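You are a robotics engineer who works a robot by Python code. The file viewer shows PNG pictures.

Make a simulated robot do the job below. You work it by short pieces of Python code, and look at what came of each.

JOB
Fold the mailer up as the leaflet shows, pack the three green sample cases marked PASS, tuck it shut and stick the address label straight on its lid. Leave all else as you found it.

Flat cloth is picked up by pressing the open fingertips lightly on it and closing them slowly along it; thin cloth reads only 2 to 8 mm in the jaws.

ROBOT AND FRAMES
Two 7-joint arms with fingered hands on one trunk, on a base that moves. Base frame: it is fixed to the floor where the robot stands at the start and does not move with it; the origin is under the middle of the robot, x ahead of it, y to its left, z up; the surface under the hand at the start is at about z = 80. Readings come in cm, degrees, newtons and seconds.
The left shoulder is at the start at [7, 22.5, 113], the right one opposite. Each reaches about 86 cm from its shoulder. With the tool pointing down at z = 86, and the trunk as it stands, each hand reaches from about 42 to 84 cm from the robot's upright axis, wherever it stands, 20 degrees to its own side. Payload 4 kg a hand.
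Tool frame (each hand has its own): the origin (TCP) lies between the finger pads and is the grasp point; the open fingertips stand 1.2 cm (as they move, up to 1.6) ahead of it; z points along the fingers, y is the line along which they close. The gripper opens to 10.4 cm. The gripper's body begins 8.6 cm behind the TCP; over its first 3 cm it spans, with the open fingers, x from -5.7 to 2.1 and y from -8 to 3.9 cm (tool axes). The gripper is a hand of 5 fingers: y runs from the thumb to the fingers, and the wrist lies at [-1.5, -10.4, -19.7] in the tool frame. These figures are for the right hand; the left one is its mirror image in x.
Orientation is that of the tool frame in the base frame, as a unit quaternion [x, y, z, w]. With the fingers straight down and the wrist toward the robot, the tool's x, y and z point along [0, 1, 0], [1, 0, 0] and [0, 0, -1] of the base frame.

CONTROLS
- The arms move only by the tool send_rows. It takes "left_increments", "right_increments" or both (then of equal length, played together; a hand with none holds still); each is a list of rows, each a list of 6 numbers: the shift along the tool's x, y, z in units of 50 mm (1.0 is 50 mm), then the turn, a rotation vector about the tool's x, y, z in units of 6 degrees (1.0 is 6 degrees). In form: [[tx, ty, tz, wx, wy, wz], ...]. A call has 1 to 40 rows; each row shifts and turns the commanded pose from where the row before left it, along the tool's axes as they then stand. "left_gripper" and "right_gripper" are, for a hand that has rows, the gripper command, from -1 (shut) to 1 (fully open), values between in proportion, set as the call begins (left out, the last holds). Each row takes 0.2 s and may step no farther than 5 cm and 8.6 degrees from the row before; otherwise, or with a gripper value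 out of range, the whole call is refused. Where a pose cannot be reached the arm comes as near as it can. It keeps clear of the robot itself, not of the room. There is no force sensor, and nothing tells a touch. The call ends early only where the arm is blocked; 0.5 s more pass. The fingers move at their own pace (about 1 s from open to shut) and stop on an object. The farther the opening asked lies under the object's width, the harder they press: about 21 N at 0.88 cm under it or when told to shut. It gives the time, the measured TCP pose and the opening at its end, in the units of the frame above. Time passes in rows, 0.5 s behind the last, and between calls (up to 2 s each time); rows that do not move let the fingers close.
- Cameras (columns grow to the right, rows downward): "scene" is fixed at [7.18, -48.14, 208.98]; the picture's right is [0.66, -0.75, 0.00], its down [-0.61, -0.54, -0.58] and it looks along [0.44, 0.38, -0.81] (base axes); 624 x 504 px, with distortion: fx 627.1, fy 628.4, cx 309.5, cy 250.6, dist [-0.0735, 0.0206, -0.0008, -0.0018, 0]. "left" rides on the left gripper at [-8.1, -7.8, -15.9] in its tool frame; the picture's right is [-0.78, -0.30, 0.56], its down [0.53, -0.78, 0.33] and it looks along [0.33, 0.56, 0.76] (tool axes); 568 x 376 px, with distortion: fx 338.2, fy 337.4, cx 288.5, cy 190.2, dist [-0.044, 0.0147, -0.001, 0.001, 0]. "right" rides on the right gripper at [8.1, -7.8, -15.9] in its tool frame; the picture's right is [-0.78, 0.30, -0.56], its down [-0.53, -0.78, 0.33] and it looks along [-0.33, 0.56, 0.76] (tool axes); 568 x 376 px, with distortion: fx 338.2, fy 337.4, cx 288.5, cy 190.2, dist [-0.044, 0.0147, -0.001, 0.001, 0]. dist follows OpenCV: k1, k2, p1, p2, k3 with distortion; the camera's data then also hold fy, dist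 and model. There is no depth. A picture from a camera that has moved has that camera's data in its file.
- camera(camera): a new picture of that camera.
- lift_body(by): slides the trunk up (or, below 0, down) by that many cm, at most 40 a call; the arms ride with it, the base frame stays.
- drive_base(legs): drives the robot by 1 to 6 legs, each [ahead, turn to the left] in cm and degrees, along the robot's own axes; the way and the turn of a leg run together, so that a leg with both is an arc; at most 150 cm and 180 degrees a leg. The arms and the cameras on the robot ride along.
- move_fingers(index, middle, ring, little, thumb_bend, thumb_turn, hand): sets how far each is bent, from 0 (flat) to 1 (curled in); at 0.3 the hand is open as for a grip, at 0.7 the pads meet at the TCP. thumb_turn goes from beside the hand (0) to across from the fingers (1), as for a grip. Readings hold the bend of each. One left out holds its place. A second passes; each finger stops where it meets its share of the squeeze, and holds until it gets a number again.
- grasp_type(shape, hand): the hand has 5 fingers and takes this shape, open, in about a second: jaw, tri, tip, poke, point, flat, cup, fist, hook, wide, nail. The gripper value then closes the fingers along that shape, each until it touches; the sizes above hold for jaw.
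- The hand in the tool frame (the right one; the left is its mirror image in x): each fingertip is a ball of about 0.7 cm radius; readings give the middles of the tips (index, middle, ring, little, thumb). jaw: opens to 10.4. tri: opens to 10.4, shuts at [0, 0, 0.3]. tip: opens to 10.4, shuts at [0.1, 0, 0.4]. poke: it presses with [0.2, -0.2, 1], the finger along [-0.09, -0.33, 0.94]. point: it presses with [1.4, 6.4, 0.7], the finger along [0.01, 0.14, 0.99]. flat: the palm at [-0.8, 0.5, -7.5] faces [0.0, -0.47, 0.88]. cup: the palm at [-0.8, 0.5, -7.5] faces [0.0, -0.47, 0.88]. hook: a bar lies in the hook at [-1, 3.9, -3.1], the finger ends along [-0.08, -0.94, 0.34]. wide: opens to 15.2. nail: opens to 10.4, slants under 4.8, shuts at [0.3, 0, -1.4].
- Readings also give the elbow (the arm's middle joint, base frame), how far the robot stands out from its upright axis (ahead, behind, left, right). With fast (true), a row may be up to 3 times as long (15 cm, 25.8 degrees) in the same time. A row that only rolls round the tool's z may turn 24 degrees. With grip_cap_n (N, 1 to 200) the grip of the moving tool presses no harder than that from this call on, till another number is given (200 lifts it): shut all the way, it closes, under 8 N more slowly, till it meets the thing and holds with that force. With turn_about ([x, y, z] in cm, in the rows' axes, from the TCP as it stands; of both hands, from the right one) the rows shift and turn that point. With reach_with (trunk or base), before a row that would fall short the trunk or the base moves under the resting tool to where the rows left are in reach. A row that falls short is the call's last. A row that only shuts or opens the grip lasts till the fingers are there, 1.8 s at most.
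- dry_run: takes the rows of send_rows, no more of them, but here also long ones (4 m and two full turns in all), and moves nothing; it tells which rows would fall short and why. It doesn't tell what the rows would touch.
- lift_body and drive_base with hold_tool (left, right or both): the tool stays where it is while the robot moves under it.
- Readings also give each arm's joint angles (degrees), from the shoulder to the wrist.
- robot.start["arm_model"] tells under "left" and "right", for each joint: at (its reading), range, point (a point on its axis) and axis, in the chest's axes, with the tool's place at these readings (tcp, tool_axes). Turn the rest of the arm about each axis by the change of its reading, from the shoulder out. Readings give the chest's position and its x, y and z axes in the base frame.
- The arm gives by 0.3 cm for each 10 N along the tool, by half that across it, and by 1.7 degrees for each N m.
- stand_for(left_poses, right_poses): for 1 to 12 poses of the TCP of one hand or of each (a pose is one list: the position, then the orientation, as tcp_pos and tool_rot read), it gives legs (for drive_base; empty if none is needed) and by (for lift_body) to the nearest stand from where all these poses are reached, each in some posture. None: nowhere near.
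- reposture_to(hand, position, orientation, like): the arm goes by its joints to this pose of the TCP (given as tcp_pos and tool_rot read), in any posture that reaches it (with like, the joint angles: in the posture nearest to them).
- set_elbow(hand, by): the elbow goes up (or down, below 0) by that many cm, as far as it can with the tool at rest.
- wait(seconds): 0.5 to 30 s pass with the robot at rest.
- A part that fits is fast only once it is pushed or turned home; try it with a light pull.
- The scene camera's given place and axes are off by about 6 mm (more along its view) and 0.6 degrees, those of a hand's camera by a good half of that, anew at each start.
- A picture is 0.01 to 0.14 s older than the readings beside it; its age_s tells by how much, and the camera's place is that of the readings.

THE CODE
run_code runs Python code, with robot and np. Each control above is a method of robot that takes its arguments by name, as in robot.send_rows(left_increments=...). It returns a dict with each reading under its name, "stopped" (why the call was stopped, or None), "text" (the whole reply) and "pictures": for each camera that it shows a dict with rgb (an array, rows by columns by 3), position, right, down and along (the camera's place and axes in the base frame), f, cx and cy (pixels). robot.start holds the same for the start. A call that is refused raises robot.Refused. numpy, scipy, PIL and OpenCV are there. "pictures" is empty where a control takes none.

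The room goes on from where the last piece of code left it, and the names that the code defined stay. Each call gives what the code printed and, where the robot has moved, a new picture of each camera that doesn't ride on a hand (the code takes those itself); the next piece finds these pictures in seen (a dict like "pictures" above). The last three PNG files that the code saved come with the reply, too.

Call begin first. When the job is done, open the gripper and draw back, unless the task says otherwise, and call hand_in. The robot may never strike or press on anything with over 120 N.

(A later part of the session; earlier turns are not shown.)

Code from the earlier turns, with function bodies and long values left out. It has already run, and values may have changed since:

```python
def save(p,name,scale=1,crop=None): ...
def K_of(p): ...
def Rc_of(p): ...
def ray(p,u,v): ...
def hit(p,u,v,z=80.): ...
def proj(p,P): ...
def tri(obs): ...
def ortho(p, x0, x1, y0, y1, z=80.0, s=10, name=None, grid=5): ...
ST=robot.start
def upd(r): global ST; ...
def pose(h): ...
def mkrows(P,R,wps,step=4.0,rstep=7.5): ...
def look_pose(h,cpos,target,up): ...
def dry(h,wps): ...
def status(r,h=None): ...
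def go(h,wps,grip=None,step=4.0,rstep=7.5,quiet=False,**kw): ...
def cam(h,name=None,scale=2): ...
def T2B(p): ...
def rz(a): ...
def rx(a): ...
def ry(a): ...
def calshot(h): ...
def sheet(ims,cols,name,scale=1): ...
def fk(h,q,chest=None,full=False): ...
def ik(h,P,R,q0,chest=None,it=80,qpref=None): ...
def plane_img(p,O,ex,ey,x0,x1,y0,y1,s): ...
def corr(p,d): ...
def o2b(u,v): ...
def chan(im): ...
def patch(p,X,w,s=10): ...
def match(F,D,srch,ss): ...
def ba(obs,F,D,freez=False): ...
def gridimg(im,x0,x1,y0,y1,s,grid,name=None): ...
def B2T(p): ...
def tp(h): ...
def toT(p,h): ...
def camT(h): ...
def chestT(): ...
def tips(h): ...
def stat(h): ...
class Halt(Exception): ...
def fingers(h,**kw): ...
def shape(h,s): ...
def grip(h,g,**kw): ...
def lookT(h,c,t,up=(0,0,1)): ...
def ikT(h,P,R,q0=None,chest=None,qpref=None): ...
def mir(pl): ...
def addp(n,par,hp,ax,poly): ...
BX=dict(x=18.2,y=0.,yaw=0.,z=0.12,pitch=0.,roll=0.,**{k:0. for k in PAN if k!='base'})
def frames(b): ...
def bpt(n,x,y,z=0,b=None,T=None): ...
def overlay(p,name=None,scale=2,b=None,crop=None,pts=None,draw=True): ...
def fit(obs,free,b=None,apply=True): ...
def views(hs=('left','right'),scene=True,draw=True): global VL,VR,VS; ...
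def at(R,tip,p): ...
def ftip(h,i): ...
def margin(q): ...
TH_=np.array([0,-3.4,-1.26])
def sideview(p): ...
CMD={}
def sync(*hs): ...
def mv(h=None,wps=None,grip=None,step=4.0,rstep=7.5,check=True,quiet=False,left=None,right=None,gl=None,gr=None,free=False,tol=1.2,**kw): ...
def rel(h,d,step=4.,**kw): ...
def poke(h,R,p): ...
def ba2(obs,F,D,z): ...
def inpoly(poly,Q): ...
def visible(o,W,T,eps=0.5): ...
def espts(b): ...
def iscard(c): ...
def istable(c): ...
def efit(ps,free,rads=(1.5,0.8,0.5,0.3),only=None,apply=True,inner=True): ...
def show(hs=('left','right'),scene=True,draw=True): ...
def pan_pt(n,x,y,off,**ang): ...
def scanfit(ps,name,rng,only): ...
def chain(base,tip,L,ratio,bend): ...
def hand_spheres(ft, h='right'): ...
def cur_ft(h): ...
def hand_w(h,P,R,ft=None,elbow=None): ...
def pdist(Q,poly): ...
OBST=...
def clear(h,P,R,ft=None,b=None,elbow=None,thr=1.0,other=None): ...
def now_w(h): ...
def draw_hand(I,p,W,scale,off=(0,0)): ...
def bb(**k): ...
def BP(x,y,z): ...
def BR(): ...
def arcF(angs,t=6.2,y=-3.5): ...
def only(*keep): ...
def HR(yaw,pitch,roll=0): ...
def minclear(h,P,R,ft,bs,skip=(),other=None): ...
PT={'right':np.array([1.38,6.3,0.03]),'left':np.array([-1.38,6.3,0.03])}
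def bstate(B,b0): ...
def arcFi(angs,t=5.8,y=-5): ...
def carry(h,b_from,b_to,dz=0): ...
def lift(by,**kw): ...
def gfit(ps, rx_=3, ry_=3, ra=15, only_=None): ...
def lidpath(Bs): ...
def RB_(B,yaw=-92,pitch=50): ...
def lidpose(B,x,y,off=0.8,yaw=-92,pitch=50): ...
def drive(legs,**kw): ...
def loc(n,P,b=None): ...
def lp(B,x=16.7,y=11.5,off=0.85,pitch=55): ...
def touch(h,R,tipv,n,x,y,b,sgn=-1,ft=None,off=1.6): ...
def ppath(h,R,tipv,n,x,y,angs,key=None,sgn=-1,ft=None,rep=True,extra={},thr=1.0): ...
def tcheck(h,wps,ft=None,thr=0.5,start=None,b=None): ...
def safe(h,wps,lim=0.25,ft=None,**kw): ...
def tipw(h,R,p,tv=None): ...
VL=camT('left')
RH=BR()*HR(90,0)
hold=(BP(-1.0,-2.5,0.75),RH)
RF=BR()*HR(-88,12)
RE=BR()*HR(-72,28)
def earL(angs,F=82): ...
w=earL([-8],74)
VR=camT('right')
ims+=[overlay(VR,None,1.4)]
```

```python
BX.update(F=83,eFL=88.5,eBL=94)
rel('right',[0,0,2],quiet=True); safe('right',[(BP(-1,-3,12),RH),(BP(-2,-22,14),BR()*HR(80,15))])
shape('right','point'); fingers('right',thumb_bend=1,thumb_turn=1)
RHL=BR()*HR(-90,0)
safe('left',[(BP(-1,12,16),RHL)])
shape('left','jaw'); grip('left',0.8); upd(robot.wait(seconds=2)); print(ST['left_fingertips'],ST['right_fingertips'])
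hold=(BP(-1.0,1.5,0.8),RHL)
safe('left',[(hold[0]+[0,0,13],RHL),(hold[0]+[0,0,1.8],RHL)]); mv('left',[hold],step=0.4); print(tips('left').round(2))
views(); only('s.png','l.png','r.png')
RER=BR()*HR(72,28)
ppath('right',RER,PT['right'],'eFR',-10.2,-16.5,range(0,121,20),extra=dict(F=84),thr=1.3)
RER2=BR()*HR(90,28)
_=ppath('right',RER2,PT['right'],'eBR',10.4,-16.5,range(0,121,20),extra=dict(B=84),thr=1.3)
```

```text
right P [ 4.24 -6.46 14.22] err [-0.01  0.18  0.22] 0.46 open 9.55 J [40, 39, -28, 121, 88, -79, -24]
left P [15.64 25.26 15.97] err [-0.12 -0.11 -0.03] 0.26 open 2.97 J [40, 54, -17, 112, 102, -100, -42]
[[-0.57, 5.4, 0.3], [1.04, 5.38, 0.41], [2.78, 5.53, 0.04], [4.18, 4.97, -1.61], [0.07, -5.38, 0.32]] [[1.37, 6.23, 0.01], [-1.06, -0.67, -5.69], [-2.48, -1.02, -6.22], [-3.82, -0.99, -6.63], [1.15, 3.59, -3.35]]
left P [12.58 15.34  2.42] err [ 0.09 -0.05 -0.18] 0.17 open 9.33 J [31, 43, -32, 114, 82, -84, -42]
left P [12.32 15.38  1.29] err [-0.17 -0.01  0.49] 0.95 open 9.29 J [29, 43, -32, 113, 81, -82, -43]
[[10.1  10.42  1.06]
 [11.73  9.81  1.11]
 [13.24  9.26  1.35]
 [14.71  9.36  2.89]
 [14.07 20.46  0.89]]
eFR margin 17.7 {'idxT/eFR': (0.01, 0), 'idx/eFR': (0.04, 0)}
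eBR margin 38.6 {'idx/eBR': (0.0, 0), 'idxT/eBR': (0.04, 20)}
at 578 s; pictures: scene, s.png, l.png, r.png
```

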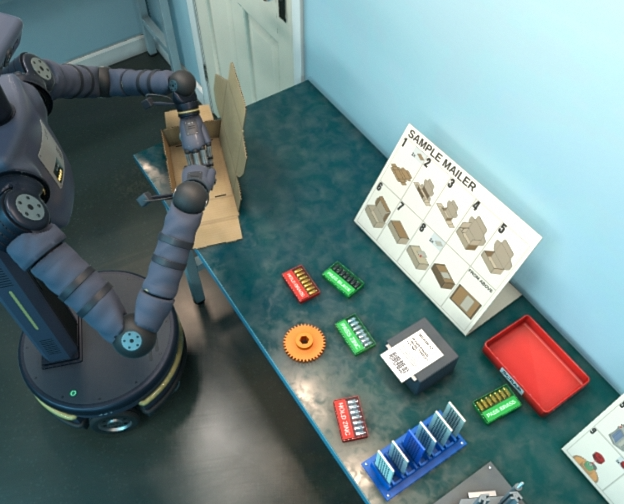

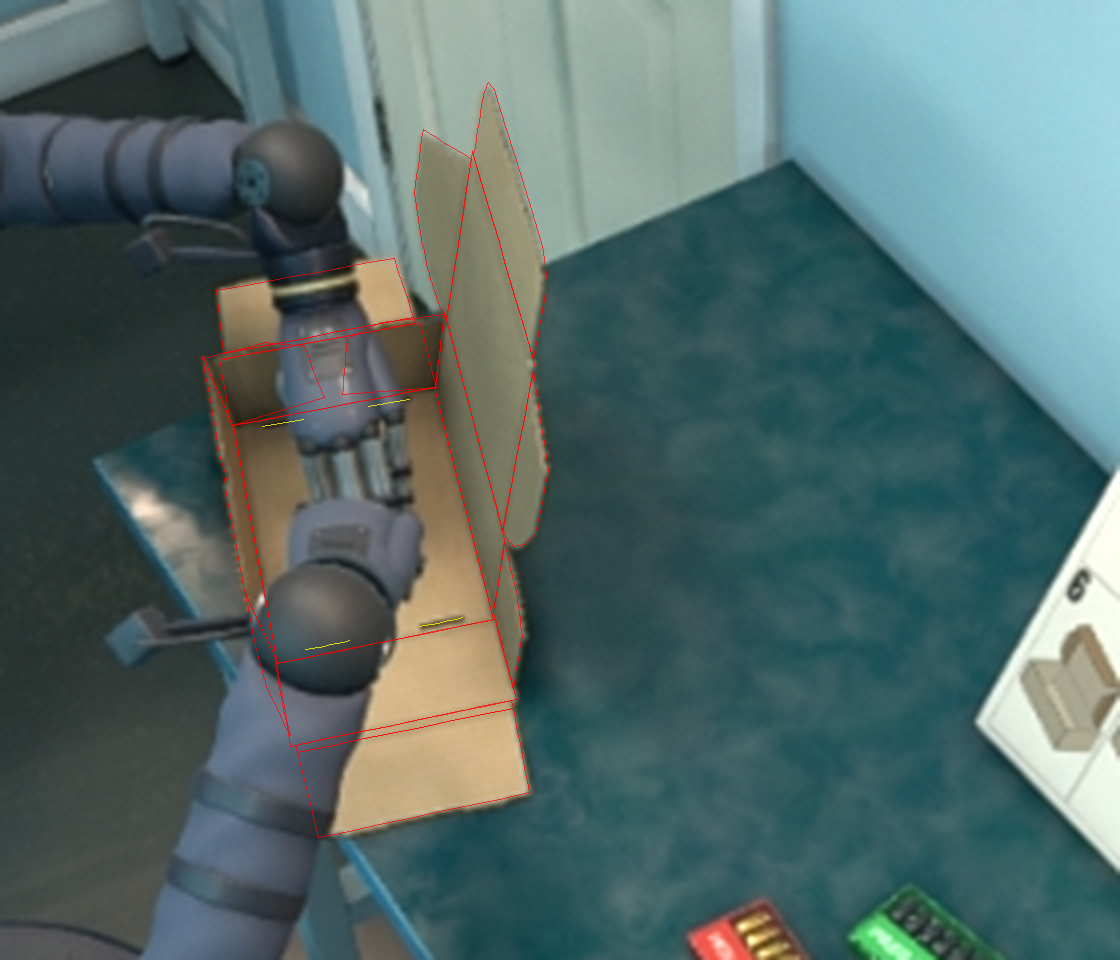

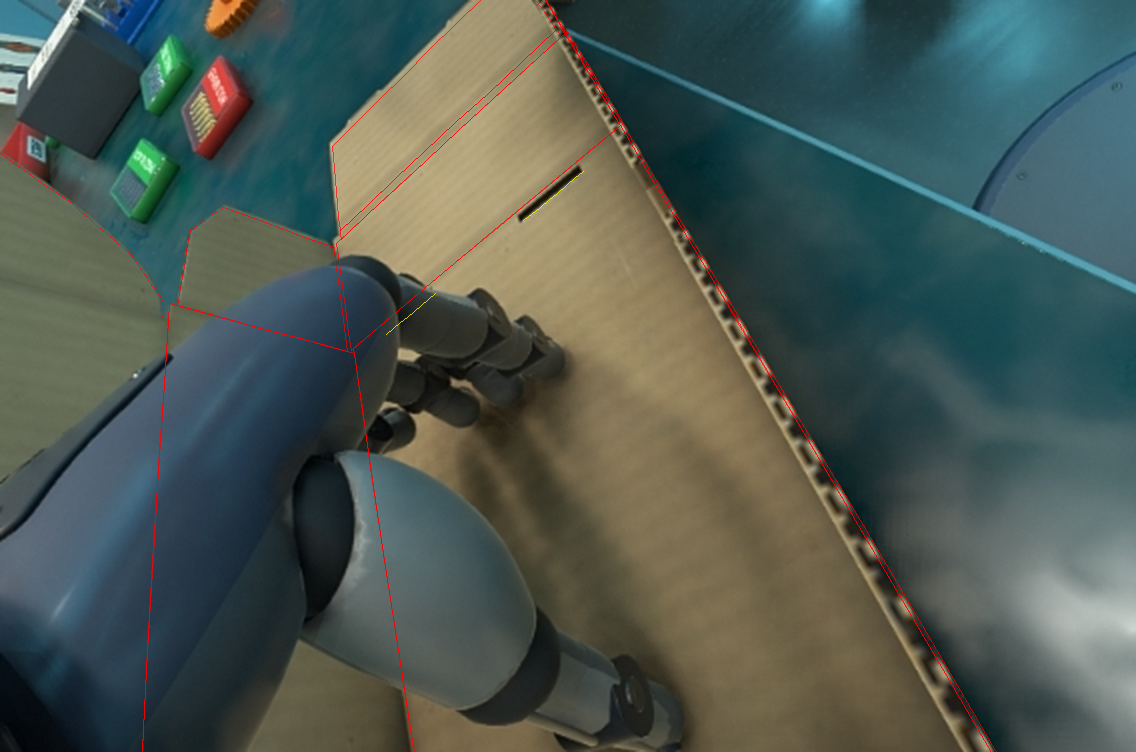

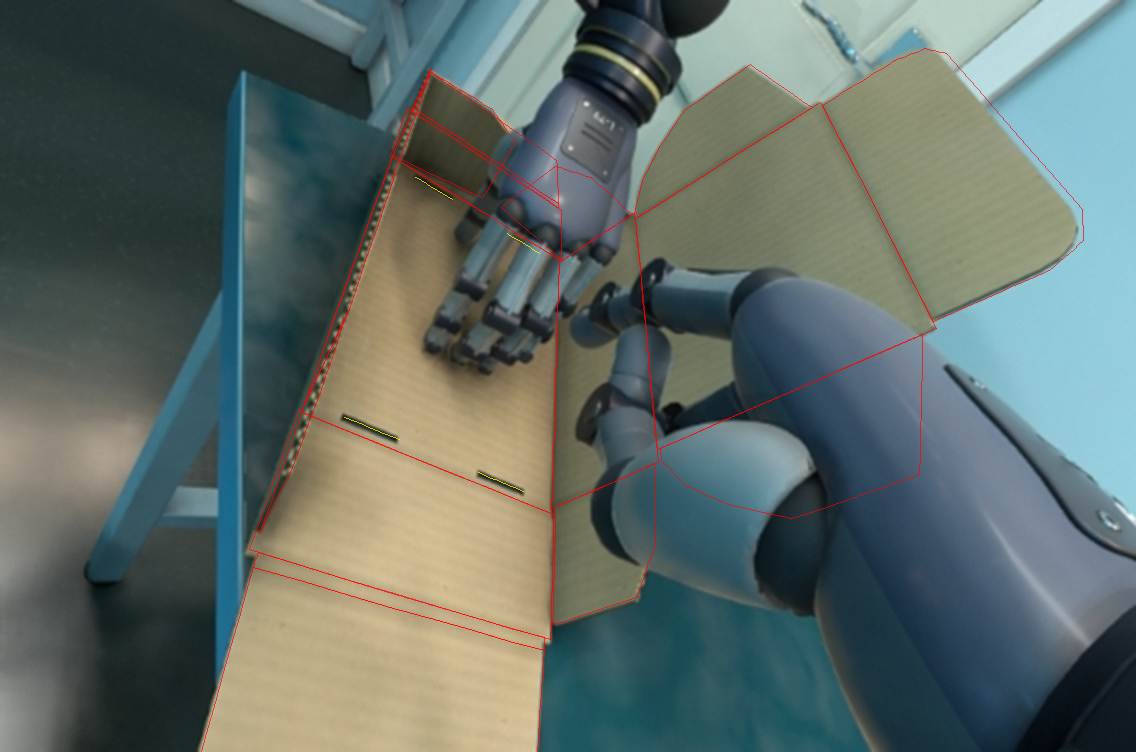

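```python
BX['F']=85
def earBR(angs,B=85): return ppath('right',RER2,PT['right'],'eBR',10.6,-16.5,angs,extra=dict(B=B),rep=False)
w=earBR([-8],78)
safe('right',[tipw('right',RER2,(4,-24,9)),tipw('right',RER2,(11.5,-22,5)),tipw('right',RER2,(11,-16.8,3.2)),w[0]])
ims=[]
mv('right',earBR([2],80)+earBR([10],82)+earBR([20,28,36,44],84)); BX.update(B=84,eBR=44); VL=camT('left'); ims+=[overlay(VL,None,1.4)]
e=tp('right')[0]-CMD['right'][0]
if np.linalg.norm(e)>0.45: sheet(ims,1,'c.png'); raise Halt('resistance')
mv('right',earBR([52,60,68,76,84,92,100,106,112],86)); upd(robot.wait(seconds=15)); BX.update(B=86,eBR=112); VL=camT('left'); ims+=[overlay(VL,None,1.4)]
mv('right',earBR(range(104,59,-9),85)); BX.update(B=84,eBR=87)
RER=BR()*HR(72,24)
def earFR(angs,F=86): return ppath('right',RER,PT['right'],'eFR',-9.4,-16.7,angs,extra=dict(F=F),rep=False)
w=earFR([-8],85)
safe('right',[tipw('right',RER2,(2,-21,4)),tipw('right',RER,(-10.5,-21,4)),tipw('right',RER,(-10.2,-16.8,2.2)),w[0]])
mv('right',earFR([2,10],86)+earFR([18,26,35],88)); BX.update(F=88,eFR=35); views(); ims+=[overlay(VL,None,1.4),overlay(VR,None,1.4)]
sheet(ims,2,'c.png'); only('c.png')
```

```text
right P [ 17.23 -10.72   0.18] err [ 0.05 -0.03  0.33] 0.16 open 2.8 J [41, 22, -29, 68, 98, -81, -76]
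right P [12.13 -8.6   0.55] err [-0.06 -0.23 -0.12] 0.36 open 2.79 J [32, 27, -28, 85, 97, -77, -69]
right P [11.72 -2.5   0.56] err [-0.09 -0.04 -0.16] 0.18 open 2.79 J [30, 23, -31, 91, 92, -73, -63]
right P [10.88 -6.62  0.65] err [-0.35 -0.26 -0.1 ] 0.24 open 2.83 J [30, 27, -28, 90, 96, -76, -66]
right P [-3.33 -4.8  -0.58] err [-0.18 -0.11  0.  ] 0.29 open 2.83 J [-4, 44, -19, 128, 79, -54, -44]
right P [ 0.83 -5.68 -0.36] err [-0.06 -0.03 -0.01] 0.26 open 2.83 J [5, 40, -22, 122, 80, -57, -44]
at 605 s; pictures: scene, c.png
```

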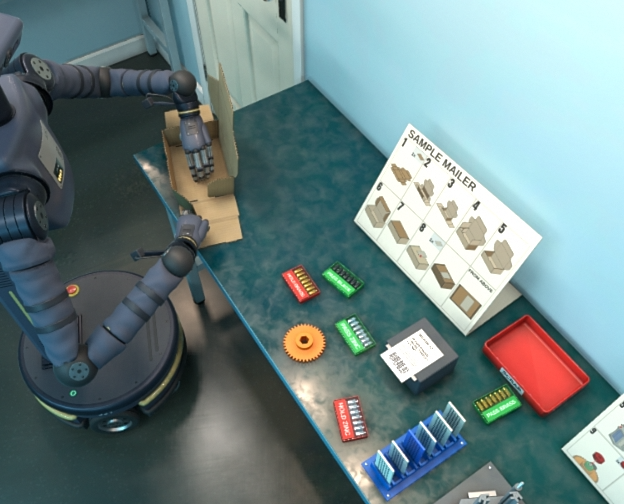

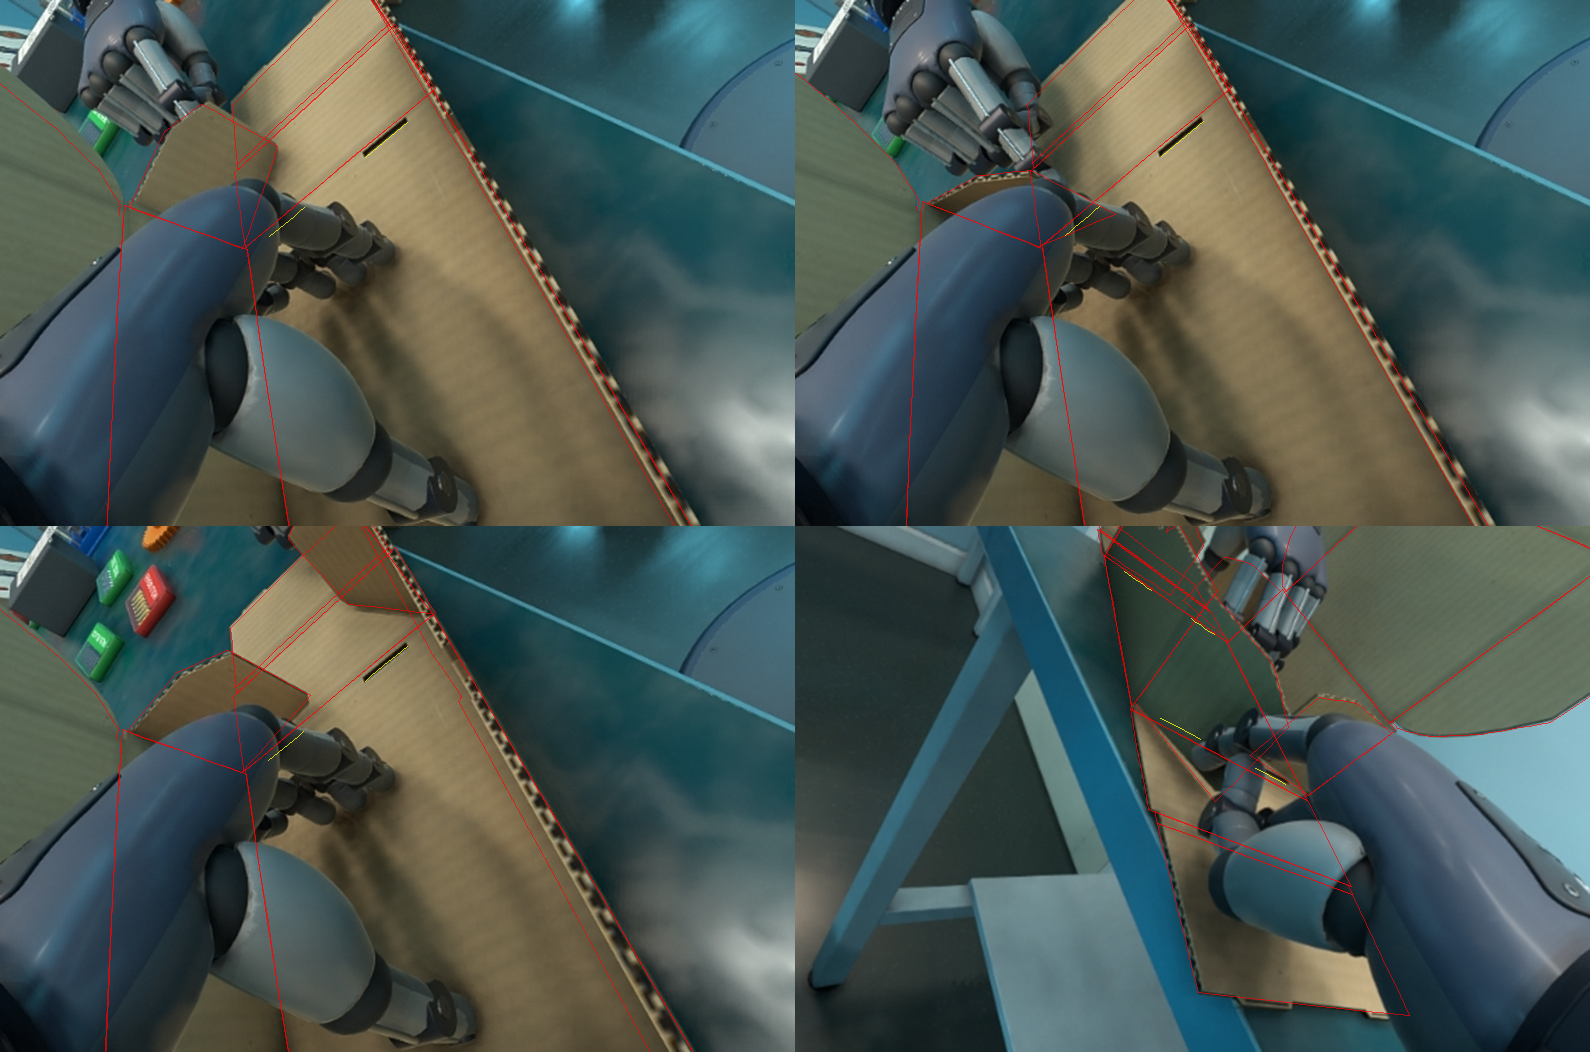

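```python
mv('right',earFR([44,52,60,68,76,84,92,100,106,112],86)); upd(robot.wait(seconds=15))
mv('right',earFR(range(104,59,-9),85)); BX.update(F=85,eFR=87)
safe('right',[tipw('right',RER,(-3,-19,5)),tipw('right',BR()*HR(90,5),(2,-14.5,12))])
views(); only('s.png','l.png','r.png')
```

```text
right P [ 5.44 -0.8  -0.19] err [-0.01 -0.13 -0.12] 0.43 open 2.81 J [14, 31, -30, 117, 70, -58, -36]
right P [ 3.51 -4.4  -0.2 ] err [-0.07 -0.11 -0.17] 0.43 open 2.81 J [10, 36, -26, 118, 77, -58, -41]
right P [ 9.58 -7.18 11.47] err [-0.15 -0.03 -0.01] 0.42 open 2.81 J [50, 29, -37, 102, 86, -90, -37]
at 625 s; pictures: scene, s.png, l.png, r.png
```

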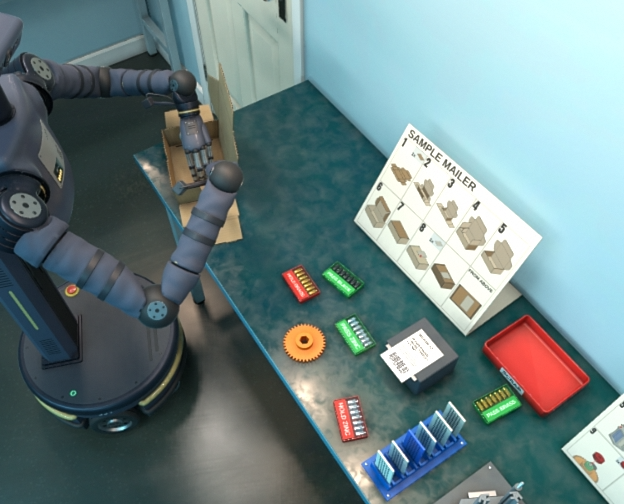

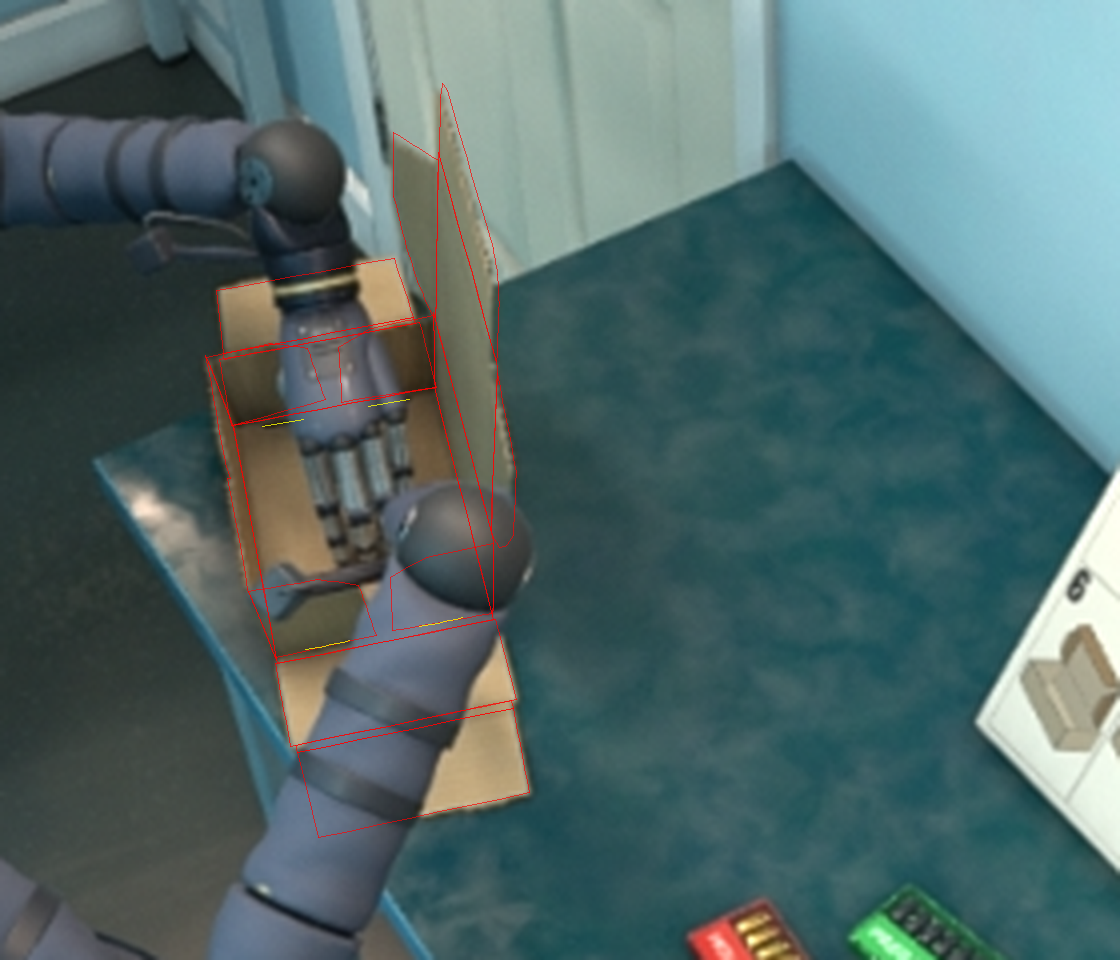

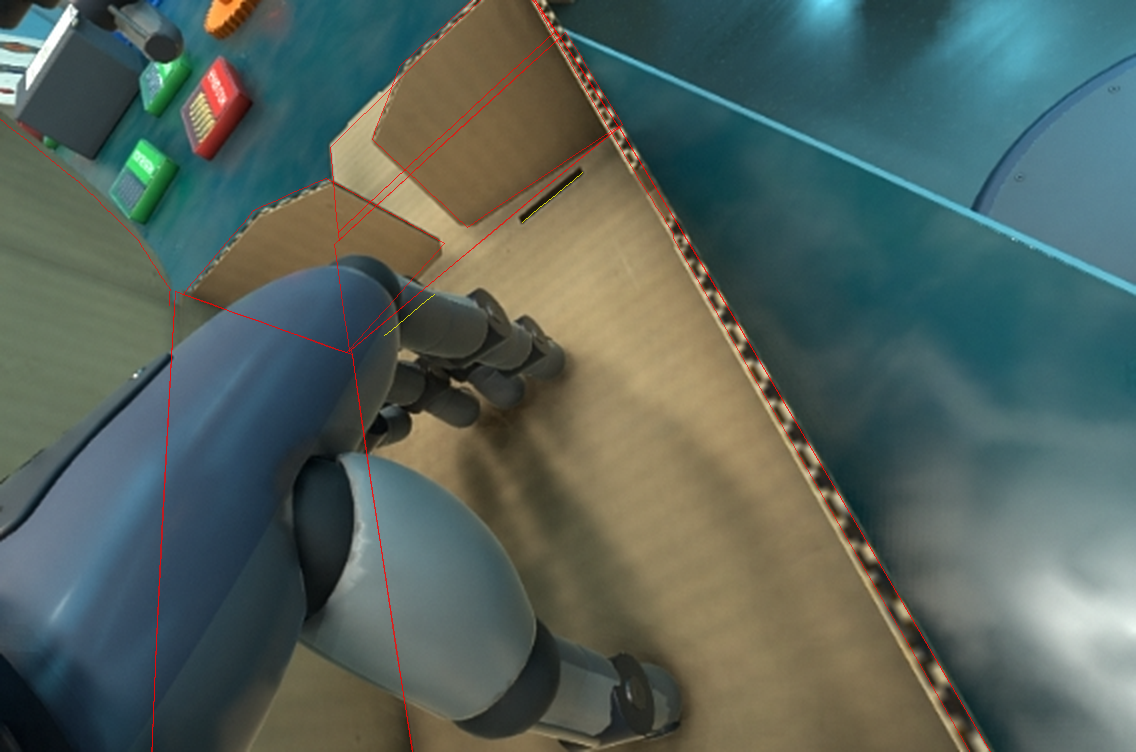

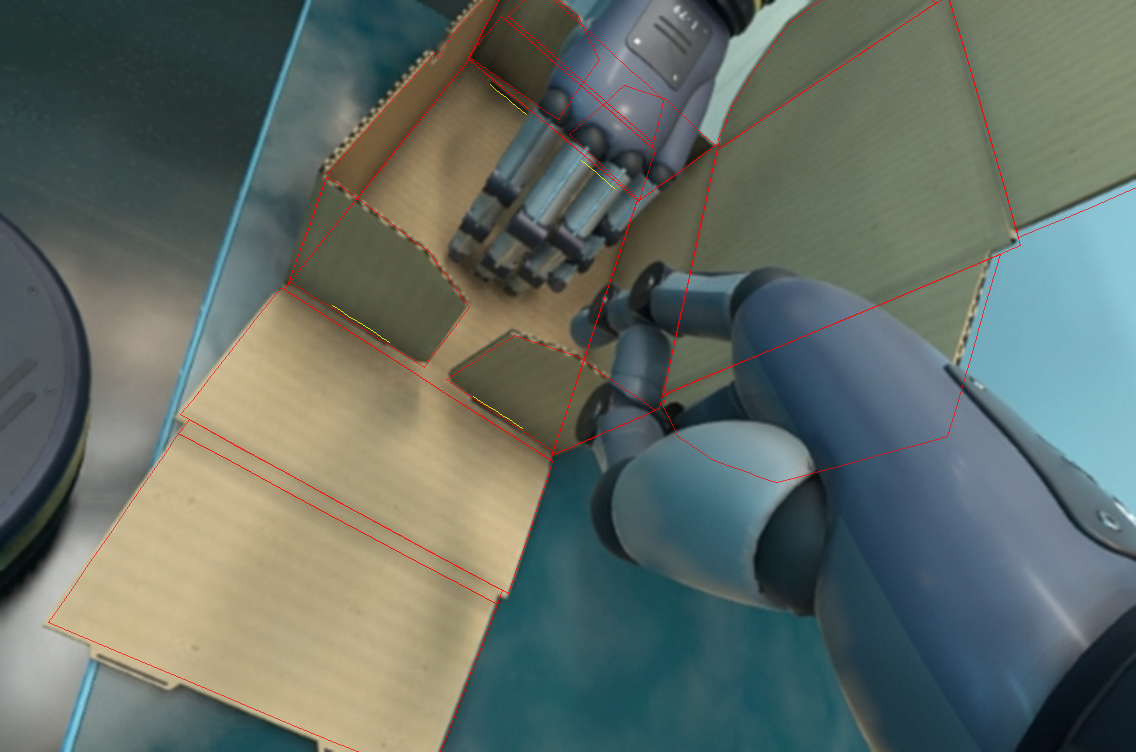

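```python
def hT(p,u,v,z=0,s=2): return hit(p,u/s-.5,v/s-.5,z)
print('table edge',[hT(VR,*x).round(2) for x in ((97,668),(72,745),(170,440),(240,220))],[hT(VL,*x).round(2) for x in ((600,48),(900,185))])
print('corner',hT(VR,44,625,0.2).round(2),bpt('iR',-6.87,-26.65).round(2), hT(VR,180,415,0.2).round(2),bpt('oR',-7.55,-18.85).round(2))
overlay(VR,'c.png',5,crop=(0,230,200,376),draw=False)
```

```text
table edge [array([ -0.21, -10.71,   0.  ]), array([ -0.25, -12.84,   0.  ]), array([-0.14, -2.93,  0.  ]), array([-0.15,  7.75,  0.  ])] [array([-0.08,  0.65,  0.  ]), array([-0.04, 15.38,  0.  ])]
corner [-1.92 -9.64  0.2 ] [-1.83 -9.55  0.1 ] [-0.08 -1.97  0.2 ] [-0.05 -1.92  0.1 ]
at 625 s; pictures: c.png
```

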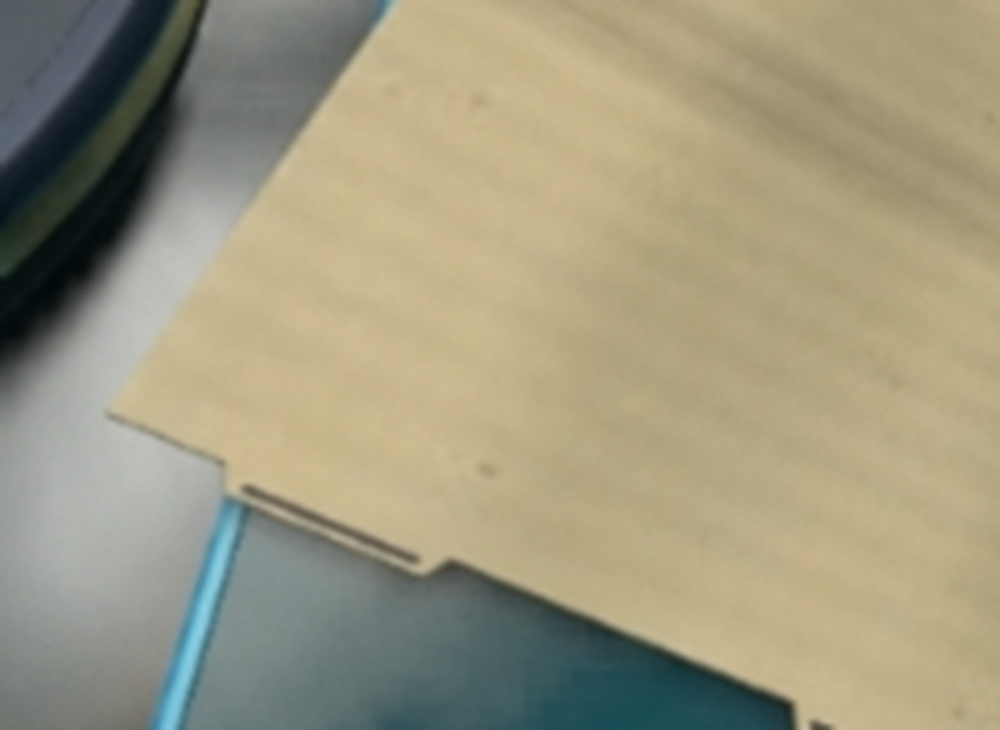

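```python
OBST['table']=([-0.35,-150,-3.2],[62,30.1,0])
safe('right',[tipw('right',BR()*HR(80,10),(-2,-20,13))])
shape('right','nail'); grip('right',0.0)
mv('left',[(BP(-1,1.5,2.2),RHL)])
for x in (-4.5,-5,-5.5,-6): print(x,clear('left',BP(x,1,2.2),RHL,thr=0.6))
mv('left',[(BP(-4.5,1,2.2),RHL),(BP(-7.7,1,2.2),RHL,0.6)]); mv('left',[(BP(-3,1,2.4),RHL)])
BX['x']-=1.9; BX['y']+=0.6; views(); efit([VS,VL,VR],['x','y','yaw'],only=['oR','iR','sR','base','oL','iL'],rads=(1.2,0.8,0.5,0.3)); show(); print(ST['right_fingertips'])
```

```text
right P [  3.2  -10.7   11.72] err [ 0.04  0.17 -0.22] 0.2 open 2.81 J [37, 43, -26, 119, 89, -83, -30]
left P [12.35 15.25  2.31] err [-0.15 -0.14  0.11] 0.23 open 9.54 J [31, 43, -32, 114, 81, -84, -41]
-4.5 {}
-5 {}
-5.5 {}
-6 {'idxT/F': 0.18, 'idx/F': 0.24, 'thb/F': 0.26}
left P [ 6.11 17.11  2.18] err [ 0.13  0.12 -0.02] 0.17 open 9.34 J [23, 48, -30, 127, 80, -81, -35]
left P [10.52 15.52  2.5 ] err [ 0.08 -0.01  0.1 ] 0.31 open 9.34 J [30, 44, -32, 118, 81, -84, -39]
{'x': 11.71, 'y': 14.4, 'yaw': -19.53} n [91, 68, 102] med 0.56
[[-0.03, 3.26, -1.16], [-0.93, -0.35, -4.71], [-2.5, -0.7, -5.44], [-3.61, -0.84, -6.1], [0.03, -3.4, -1.21]]
at 632 s; pictures: scene, s.png, l.png, r.png
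```

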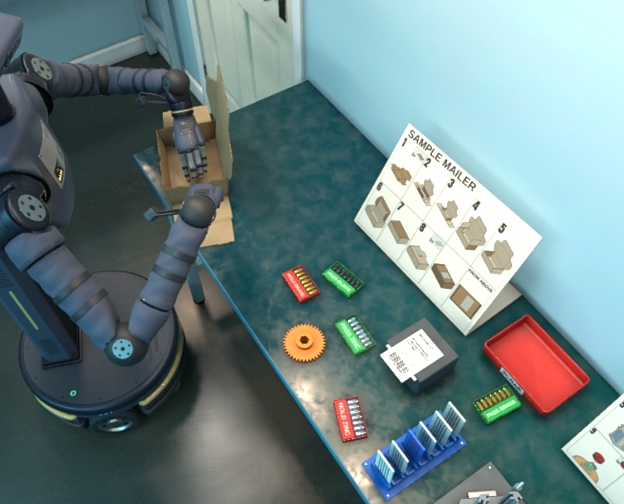

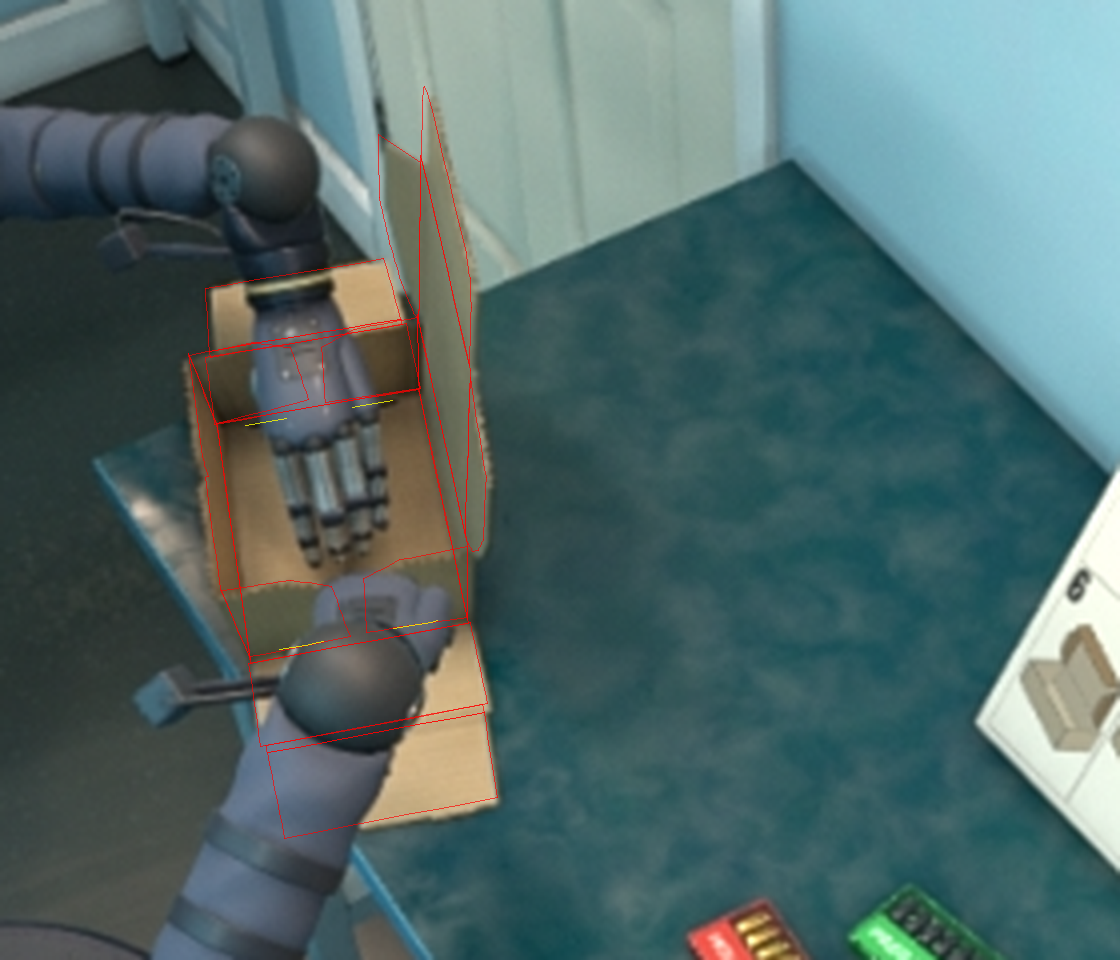

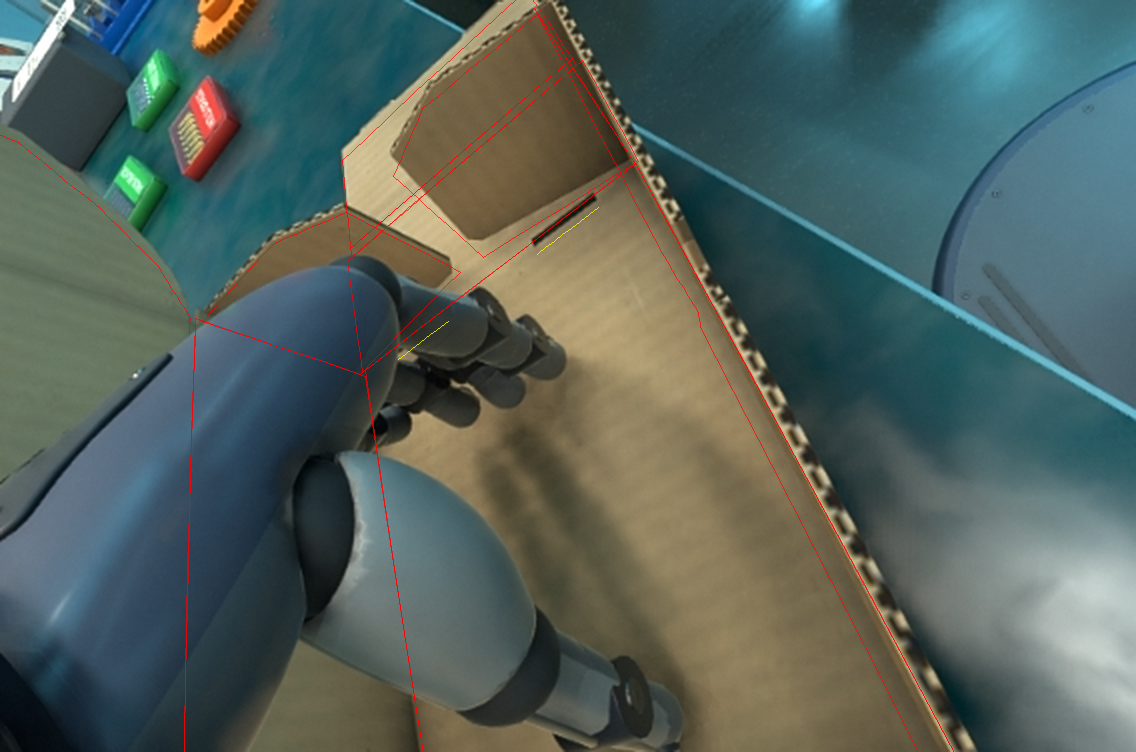

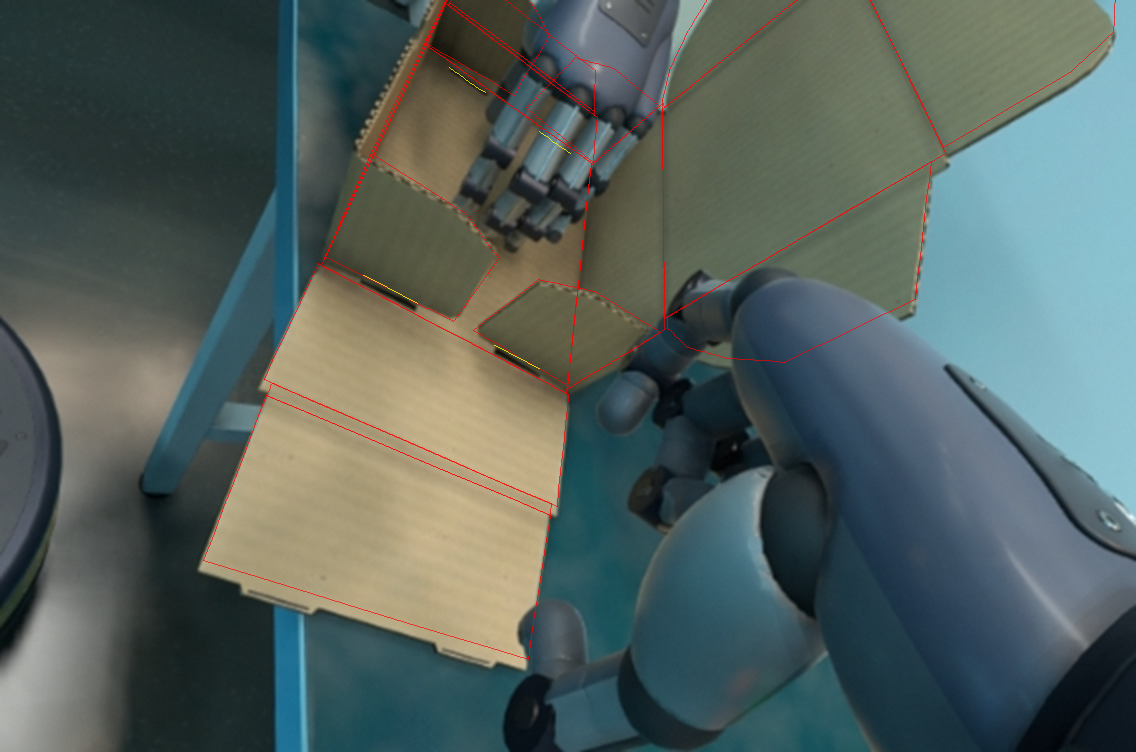

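```python
fit([(VR,'iR',-6.87,-26.65,197,571,2),(VR,'iR',6.87,-26.65,526,669,2),(VR,'oR',-7.55,-18.85,260,389,2),(VR,'oR',7.55,-18.85,557,517,2),(VL,'base',-3.9,-10.9,564,220,2),(VL,'iR',6.87,-26.65,340,154,2)],['x','y','yaw'])
fit([(VR,'F',-14.75,-11.3,358,150,2),(VL,'eFR',-7.7,-18.2,477,242,2),(VL,'eFR',-12.9,-18.2,391,154,2),(VR,'eFR',-12.9,-18.2,494,255,2),(VR,'eBR',12.95,-18.2,540,279,2),(VR,'eBR',7.7,-18.2,477,331,2),(VR,'lid',29.3,-10.5,949,167,2),(VL,'eBR',12.95,-18.2,347,205,2)],['F','eFR','eBR','B','lid'])
def side(sd,th,ph): return {'o'+sd:th,'s'+sd:ph/2,'i'+sd:ph/2}
RHL=BR()*HR(-90,0); mv('left',[(BP(-1.0,3.5,2.5),RHL)],grip=0.0); upd(robot.wait(seconds=0.5))
hold=(BP(-1.0,3.5,0.8),RHL); mv('left',[hold],step=0.4); print(clear('left',*tp('left'),thr=1.5))
RN=BR()*HR(85,28)
def sidepath(h,R,tv,sd,x,y,states,rep=True,thr=1.0,ft=None):
    out=[];q=None; oth=now_w('left' if h=='right' else 'right'); worst={}; mg=999
    for th,ph in states:
        b=bb(**side(sd,th,ph)); Ra=R(th,ph) if callable(R) else R
        P,off=touch(h,Ra,tv,'i'+sd,x,y,b,-1,ft,off=1.0); out.append((P,Ra))
        if rep:
            q,e1,e2=ikT(h,P,Ra,q); mg=min(mg,margin(q) if e1<0.2 else -e1)
            for k,v in clear(h,P,Ra,ft,b,elbow=fk(h,q,chestT(),True)[2][3],thr=thr,other=oth).items():
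                if k not in worst or v<worst[k][0]: worst[k]=(v,th,ph)
    if rep: print('margin',round(mg,1),dict(sorted(worst.items(),key=lambda x:x[1])))
    return out
_=sidepath('right',RN,TH_,'R',-5.2,-25.5,[(0,0),(10,10),(30,25),(60,30),(90,30),(90,50),(90,70)])
```

```text
{'x': np.float64(11.55), 'y': np.float64(13.94), 'yaw': np.float64(-19.6)} res [ 0.   1.1 -0.   1.  -0.3 -0.3 -0.6 -1.1  0.1  1.5  1.1  0.4]
{'F': np.float64(81.24), 'eFR': np.float64(87.37), 'eBR': np.float64(89.7), 'B': np.float64(83.64), 'lid': np.float64(-2.14)} res [-0.   0.4 -0.8  0.4  0.2 -0.1  0.2  0.2 -0.4  1.3 -2.   0.6  1.7 -1.
 -0.9  2. ]
left P [11.88 17.64  2.56] err [0.11 0.07 0.06] 0.13 open 6.7 J [28, 46, -29, 116, 84, -85, -44]
left P [11.76 17.48  1.43] err [-0.02 -0.09  0.63] 0.39 open 5.06 J [27, 46, -30, 115, 83, -83, -45]
{'idxT/base': 0.13, 'thbT/base': 0.21, 'midT/base': 0.21, 'idxT/table': 0.33, 'thbT/table': 0.41, 'midT/table': 0.41, 'rngT/base': 0.56, 'rngT/table': 0.76, 'mid/base': 1.32}
margin 16.2 {'thbT/iR': (0.0, 30, 25), 'thb/iR': (0.46, 0, 0), 'thbT/table': (0.85, 0, 0)}
at 635 s; pictures: scene
```

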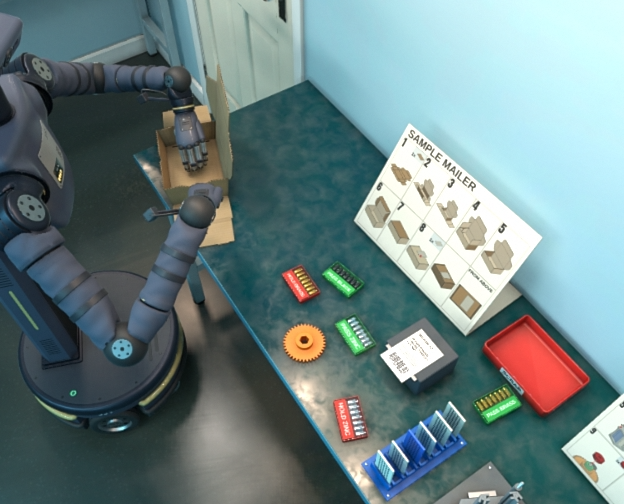

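```python
def tw(R,p,tv=TH_): return (at(R,tv,BP(*p)),R)
safe('right',[tw(RN,(-5.4,-29.5,6)),tw(RN,(-5.4,-29.2,-1.15))])
mv('right',[tw(RN,(-5.3,-25.5,-1.1))],step=1)
sts=[(0,0),(3,3),(6,6),(10,10),(14,14),(18,17),(23,20),(28,23),(34,25),(40,26),(46,27)]
mv('right',sidepath('right',RN,TH_,'R',-5.2,-25.5,sts,rep=False))
BX.update(side('R',46,27)); views(); print(tp('left')[0]-CMD['left'][0]); only('s.png','l.png','r.png')
```

```text
right P [-1.88 -8.54 -0.58] err [-0.04 -0.05  0.09] 0.49 open 5.11 J [3, 42, -16, 115, 98, -67, -64]
right P [-0.56 -5.16 -0.46] err [-0.06 -0.12  0.16] 0.36 open 5.11 J [6, 38, -20, 116, 93, -66, -59]
right P [ 1.66  0.47 12.  ] err [ 0.06 -0.1   0.15] 0.36 open 5.11 J [25, 34, -26, 127, 86, -70, -30]
[-0.01297029 -0.14294112  0.67      ]
at 641 s; pictures: scene, s.png, l.png, r.png
```

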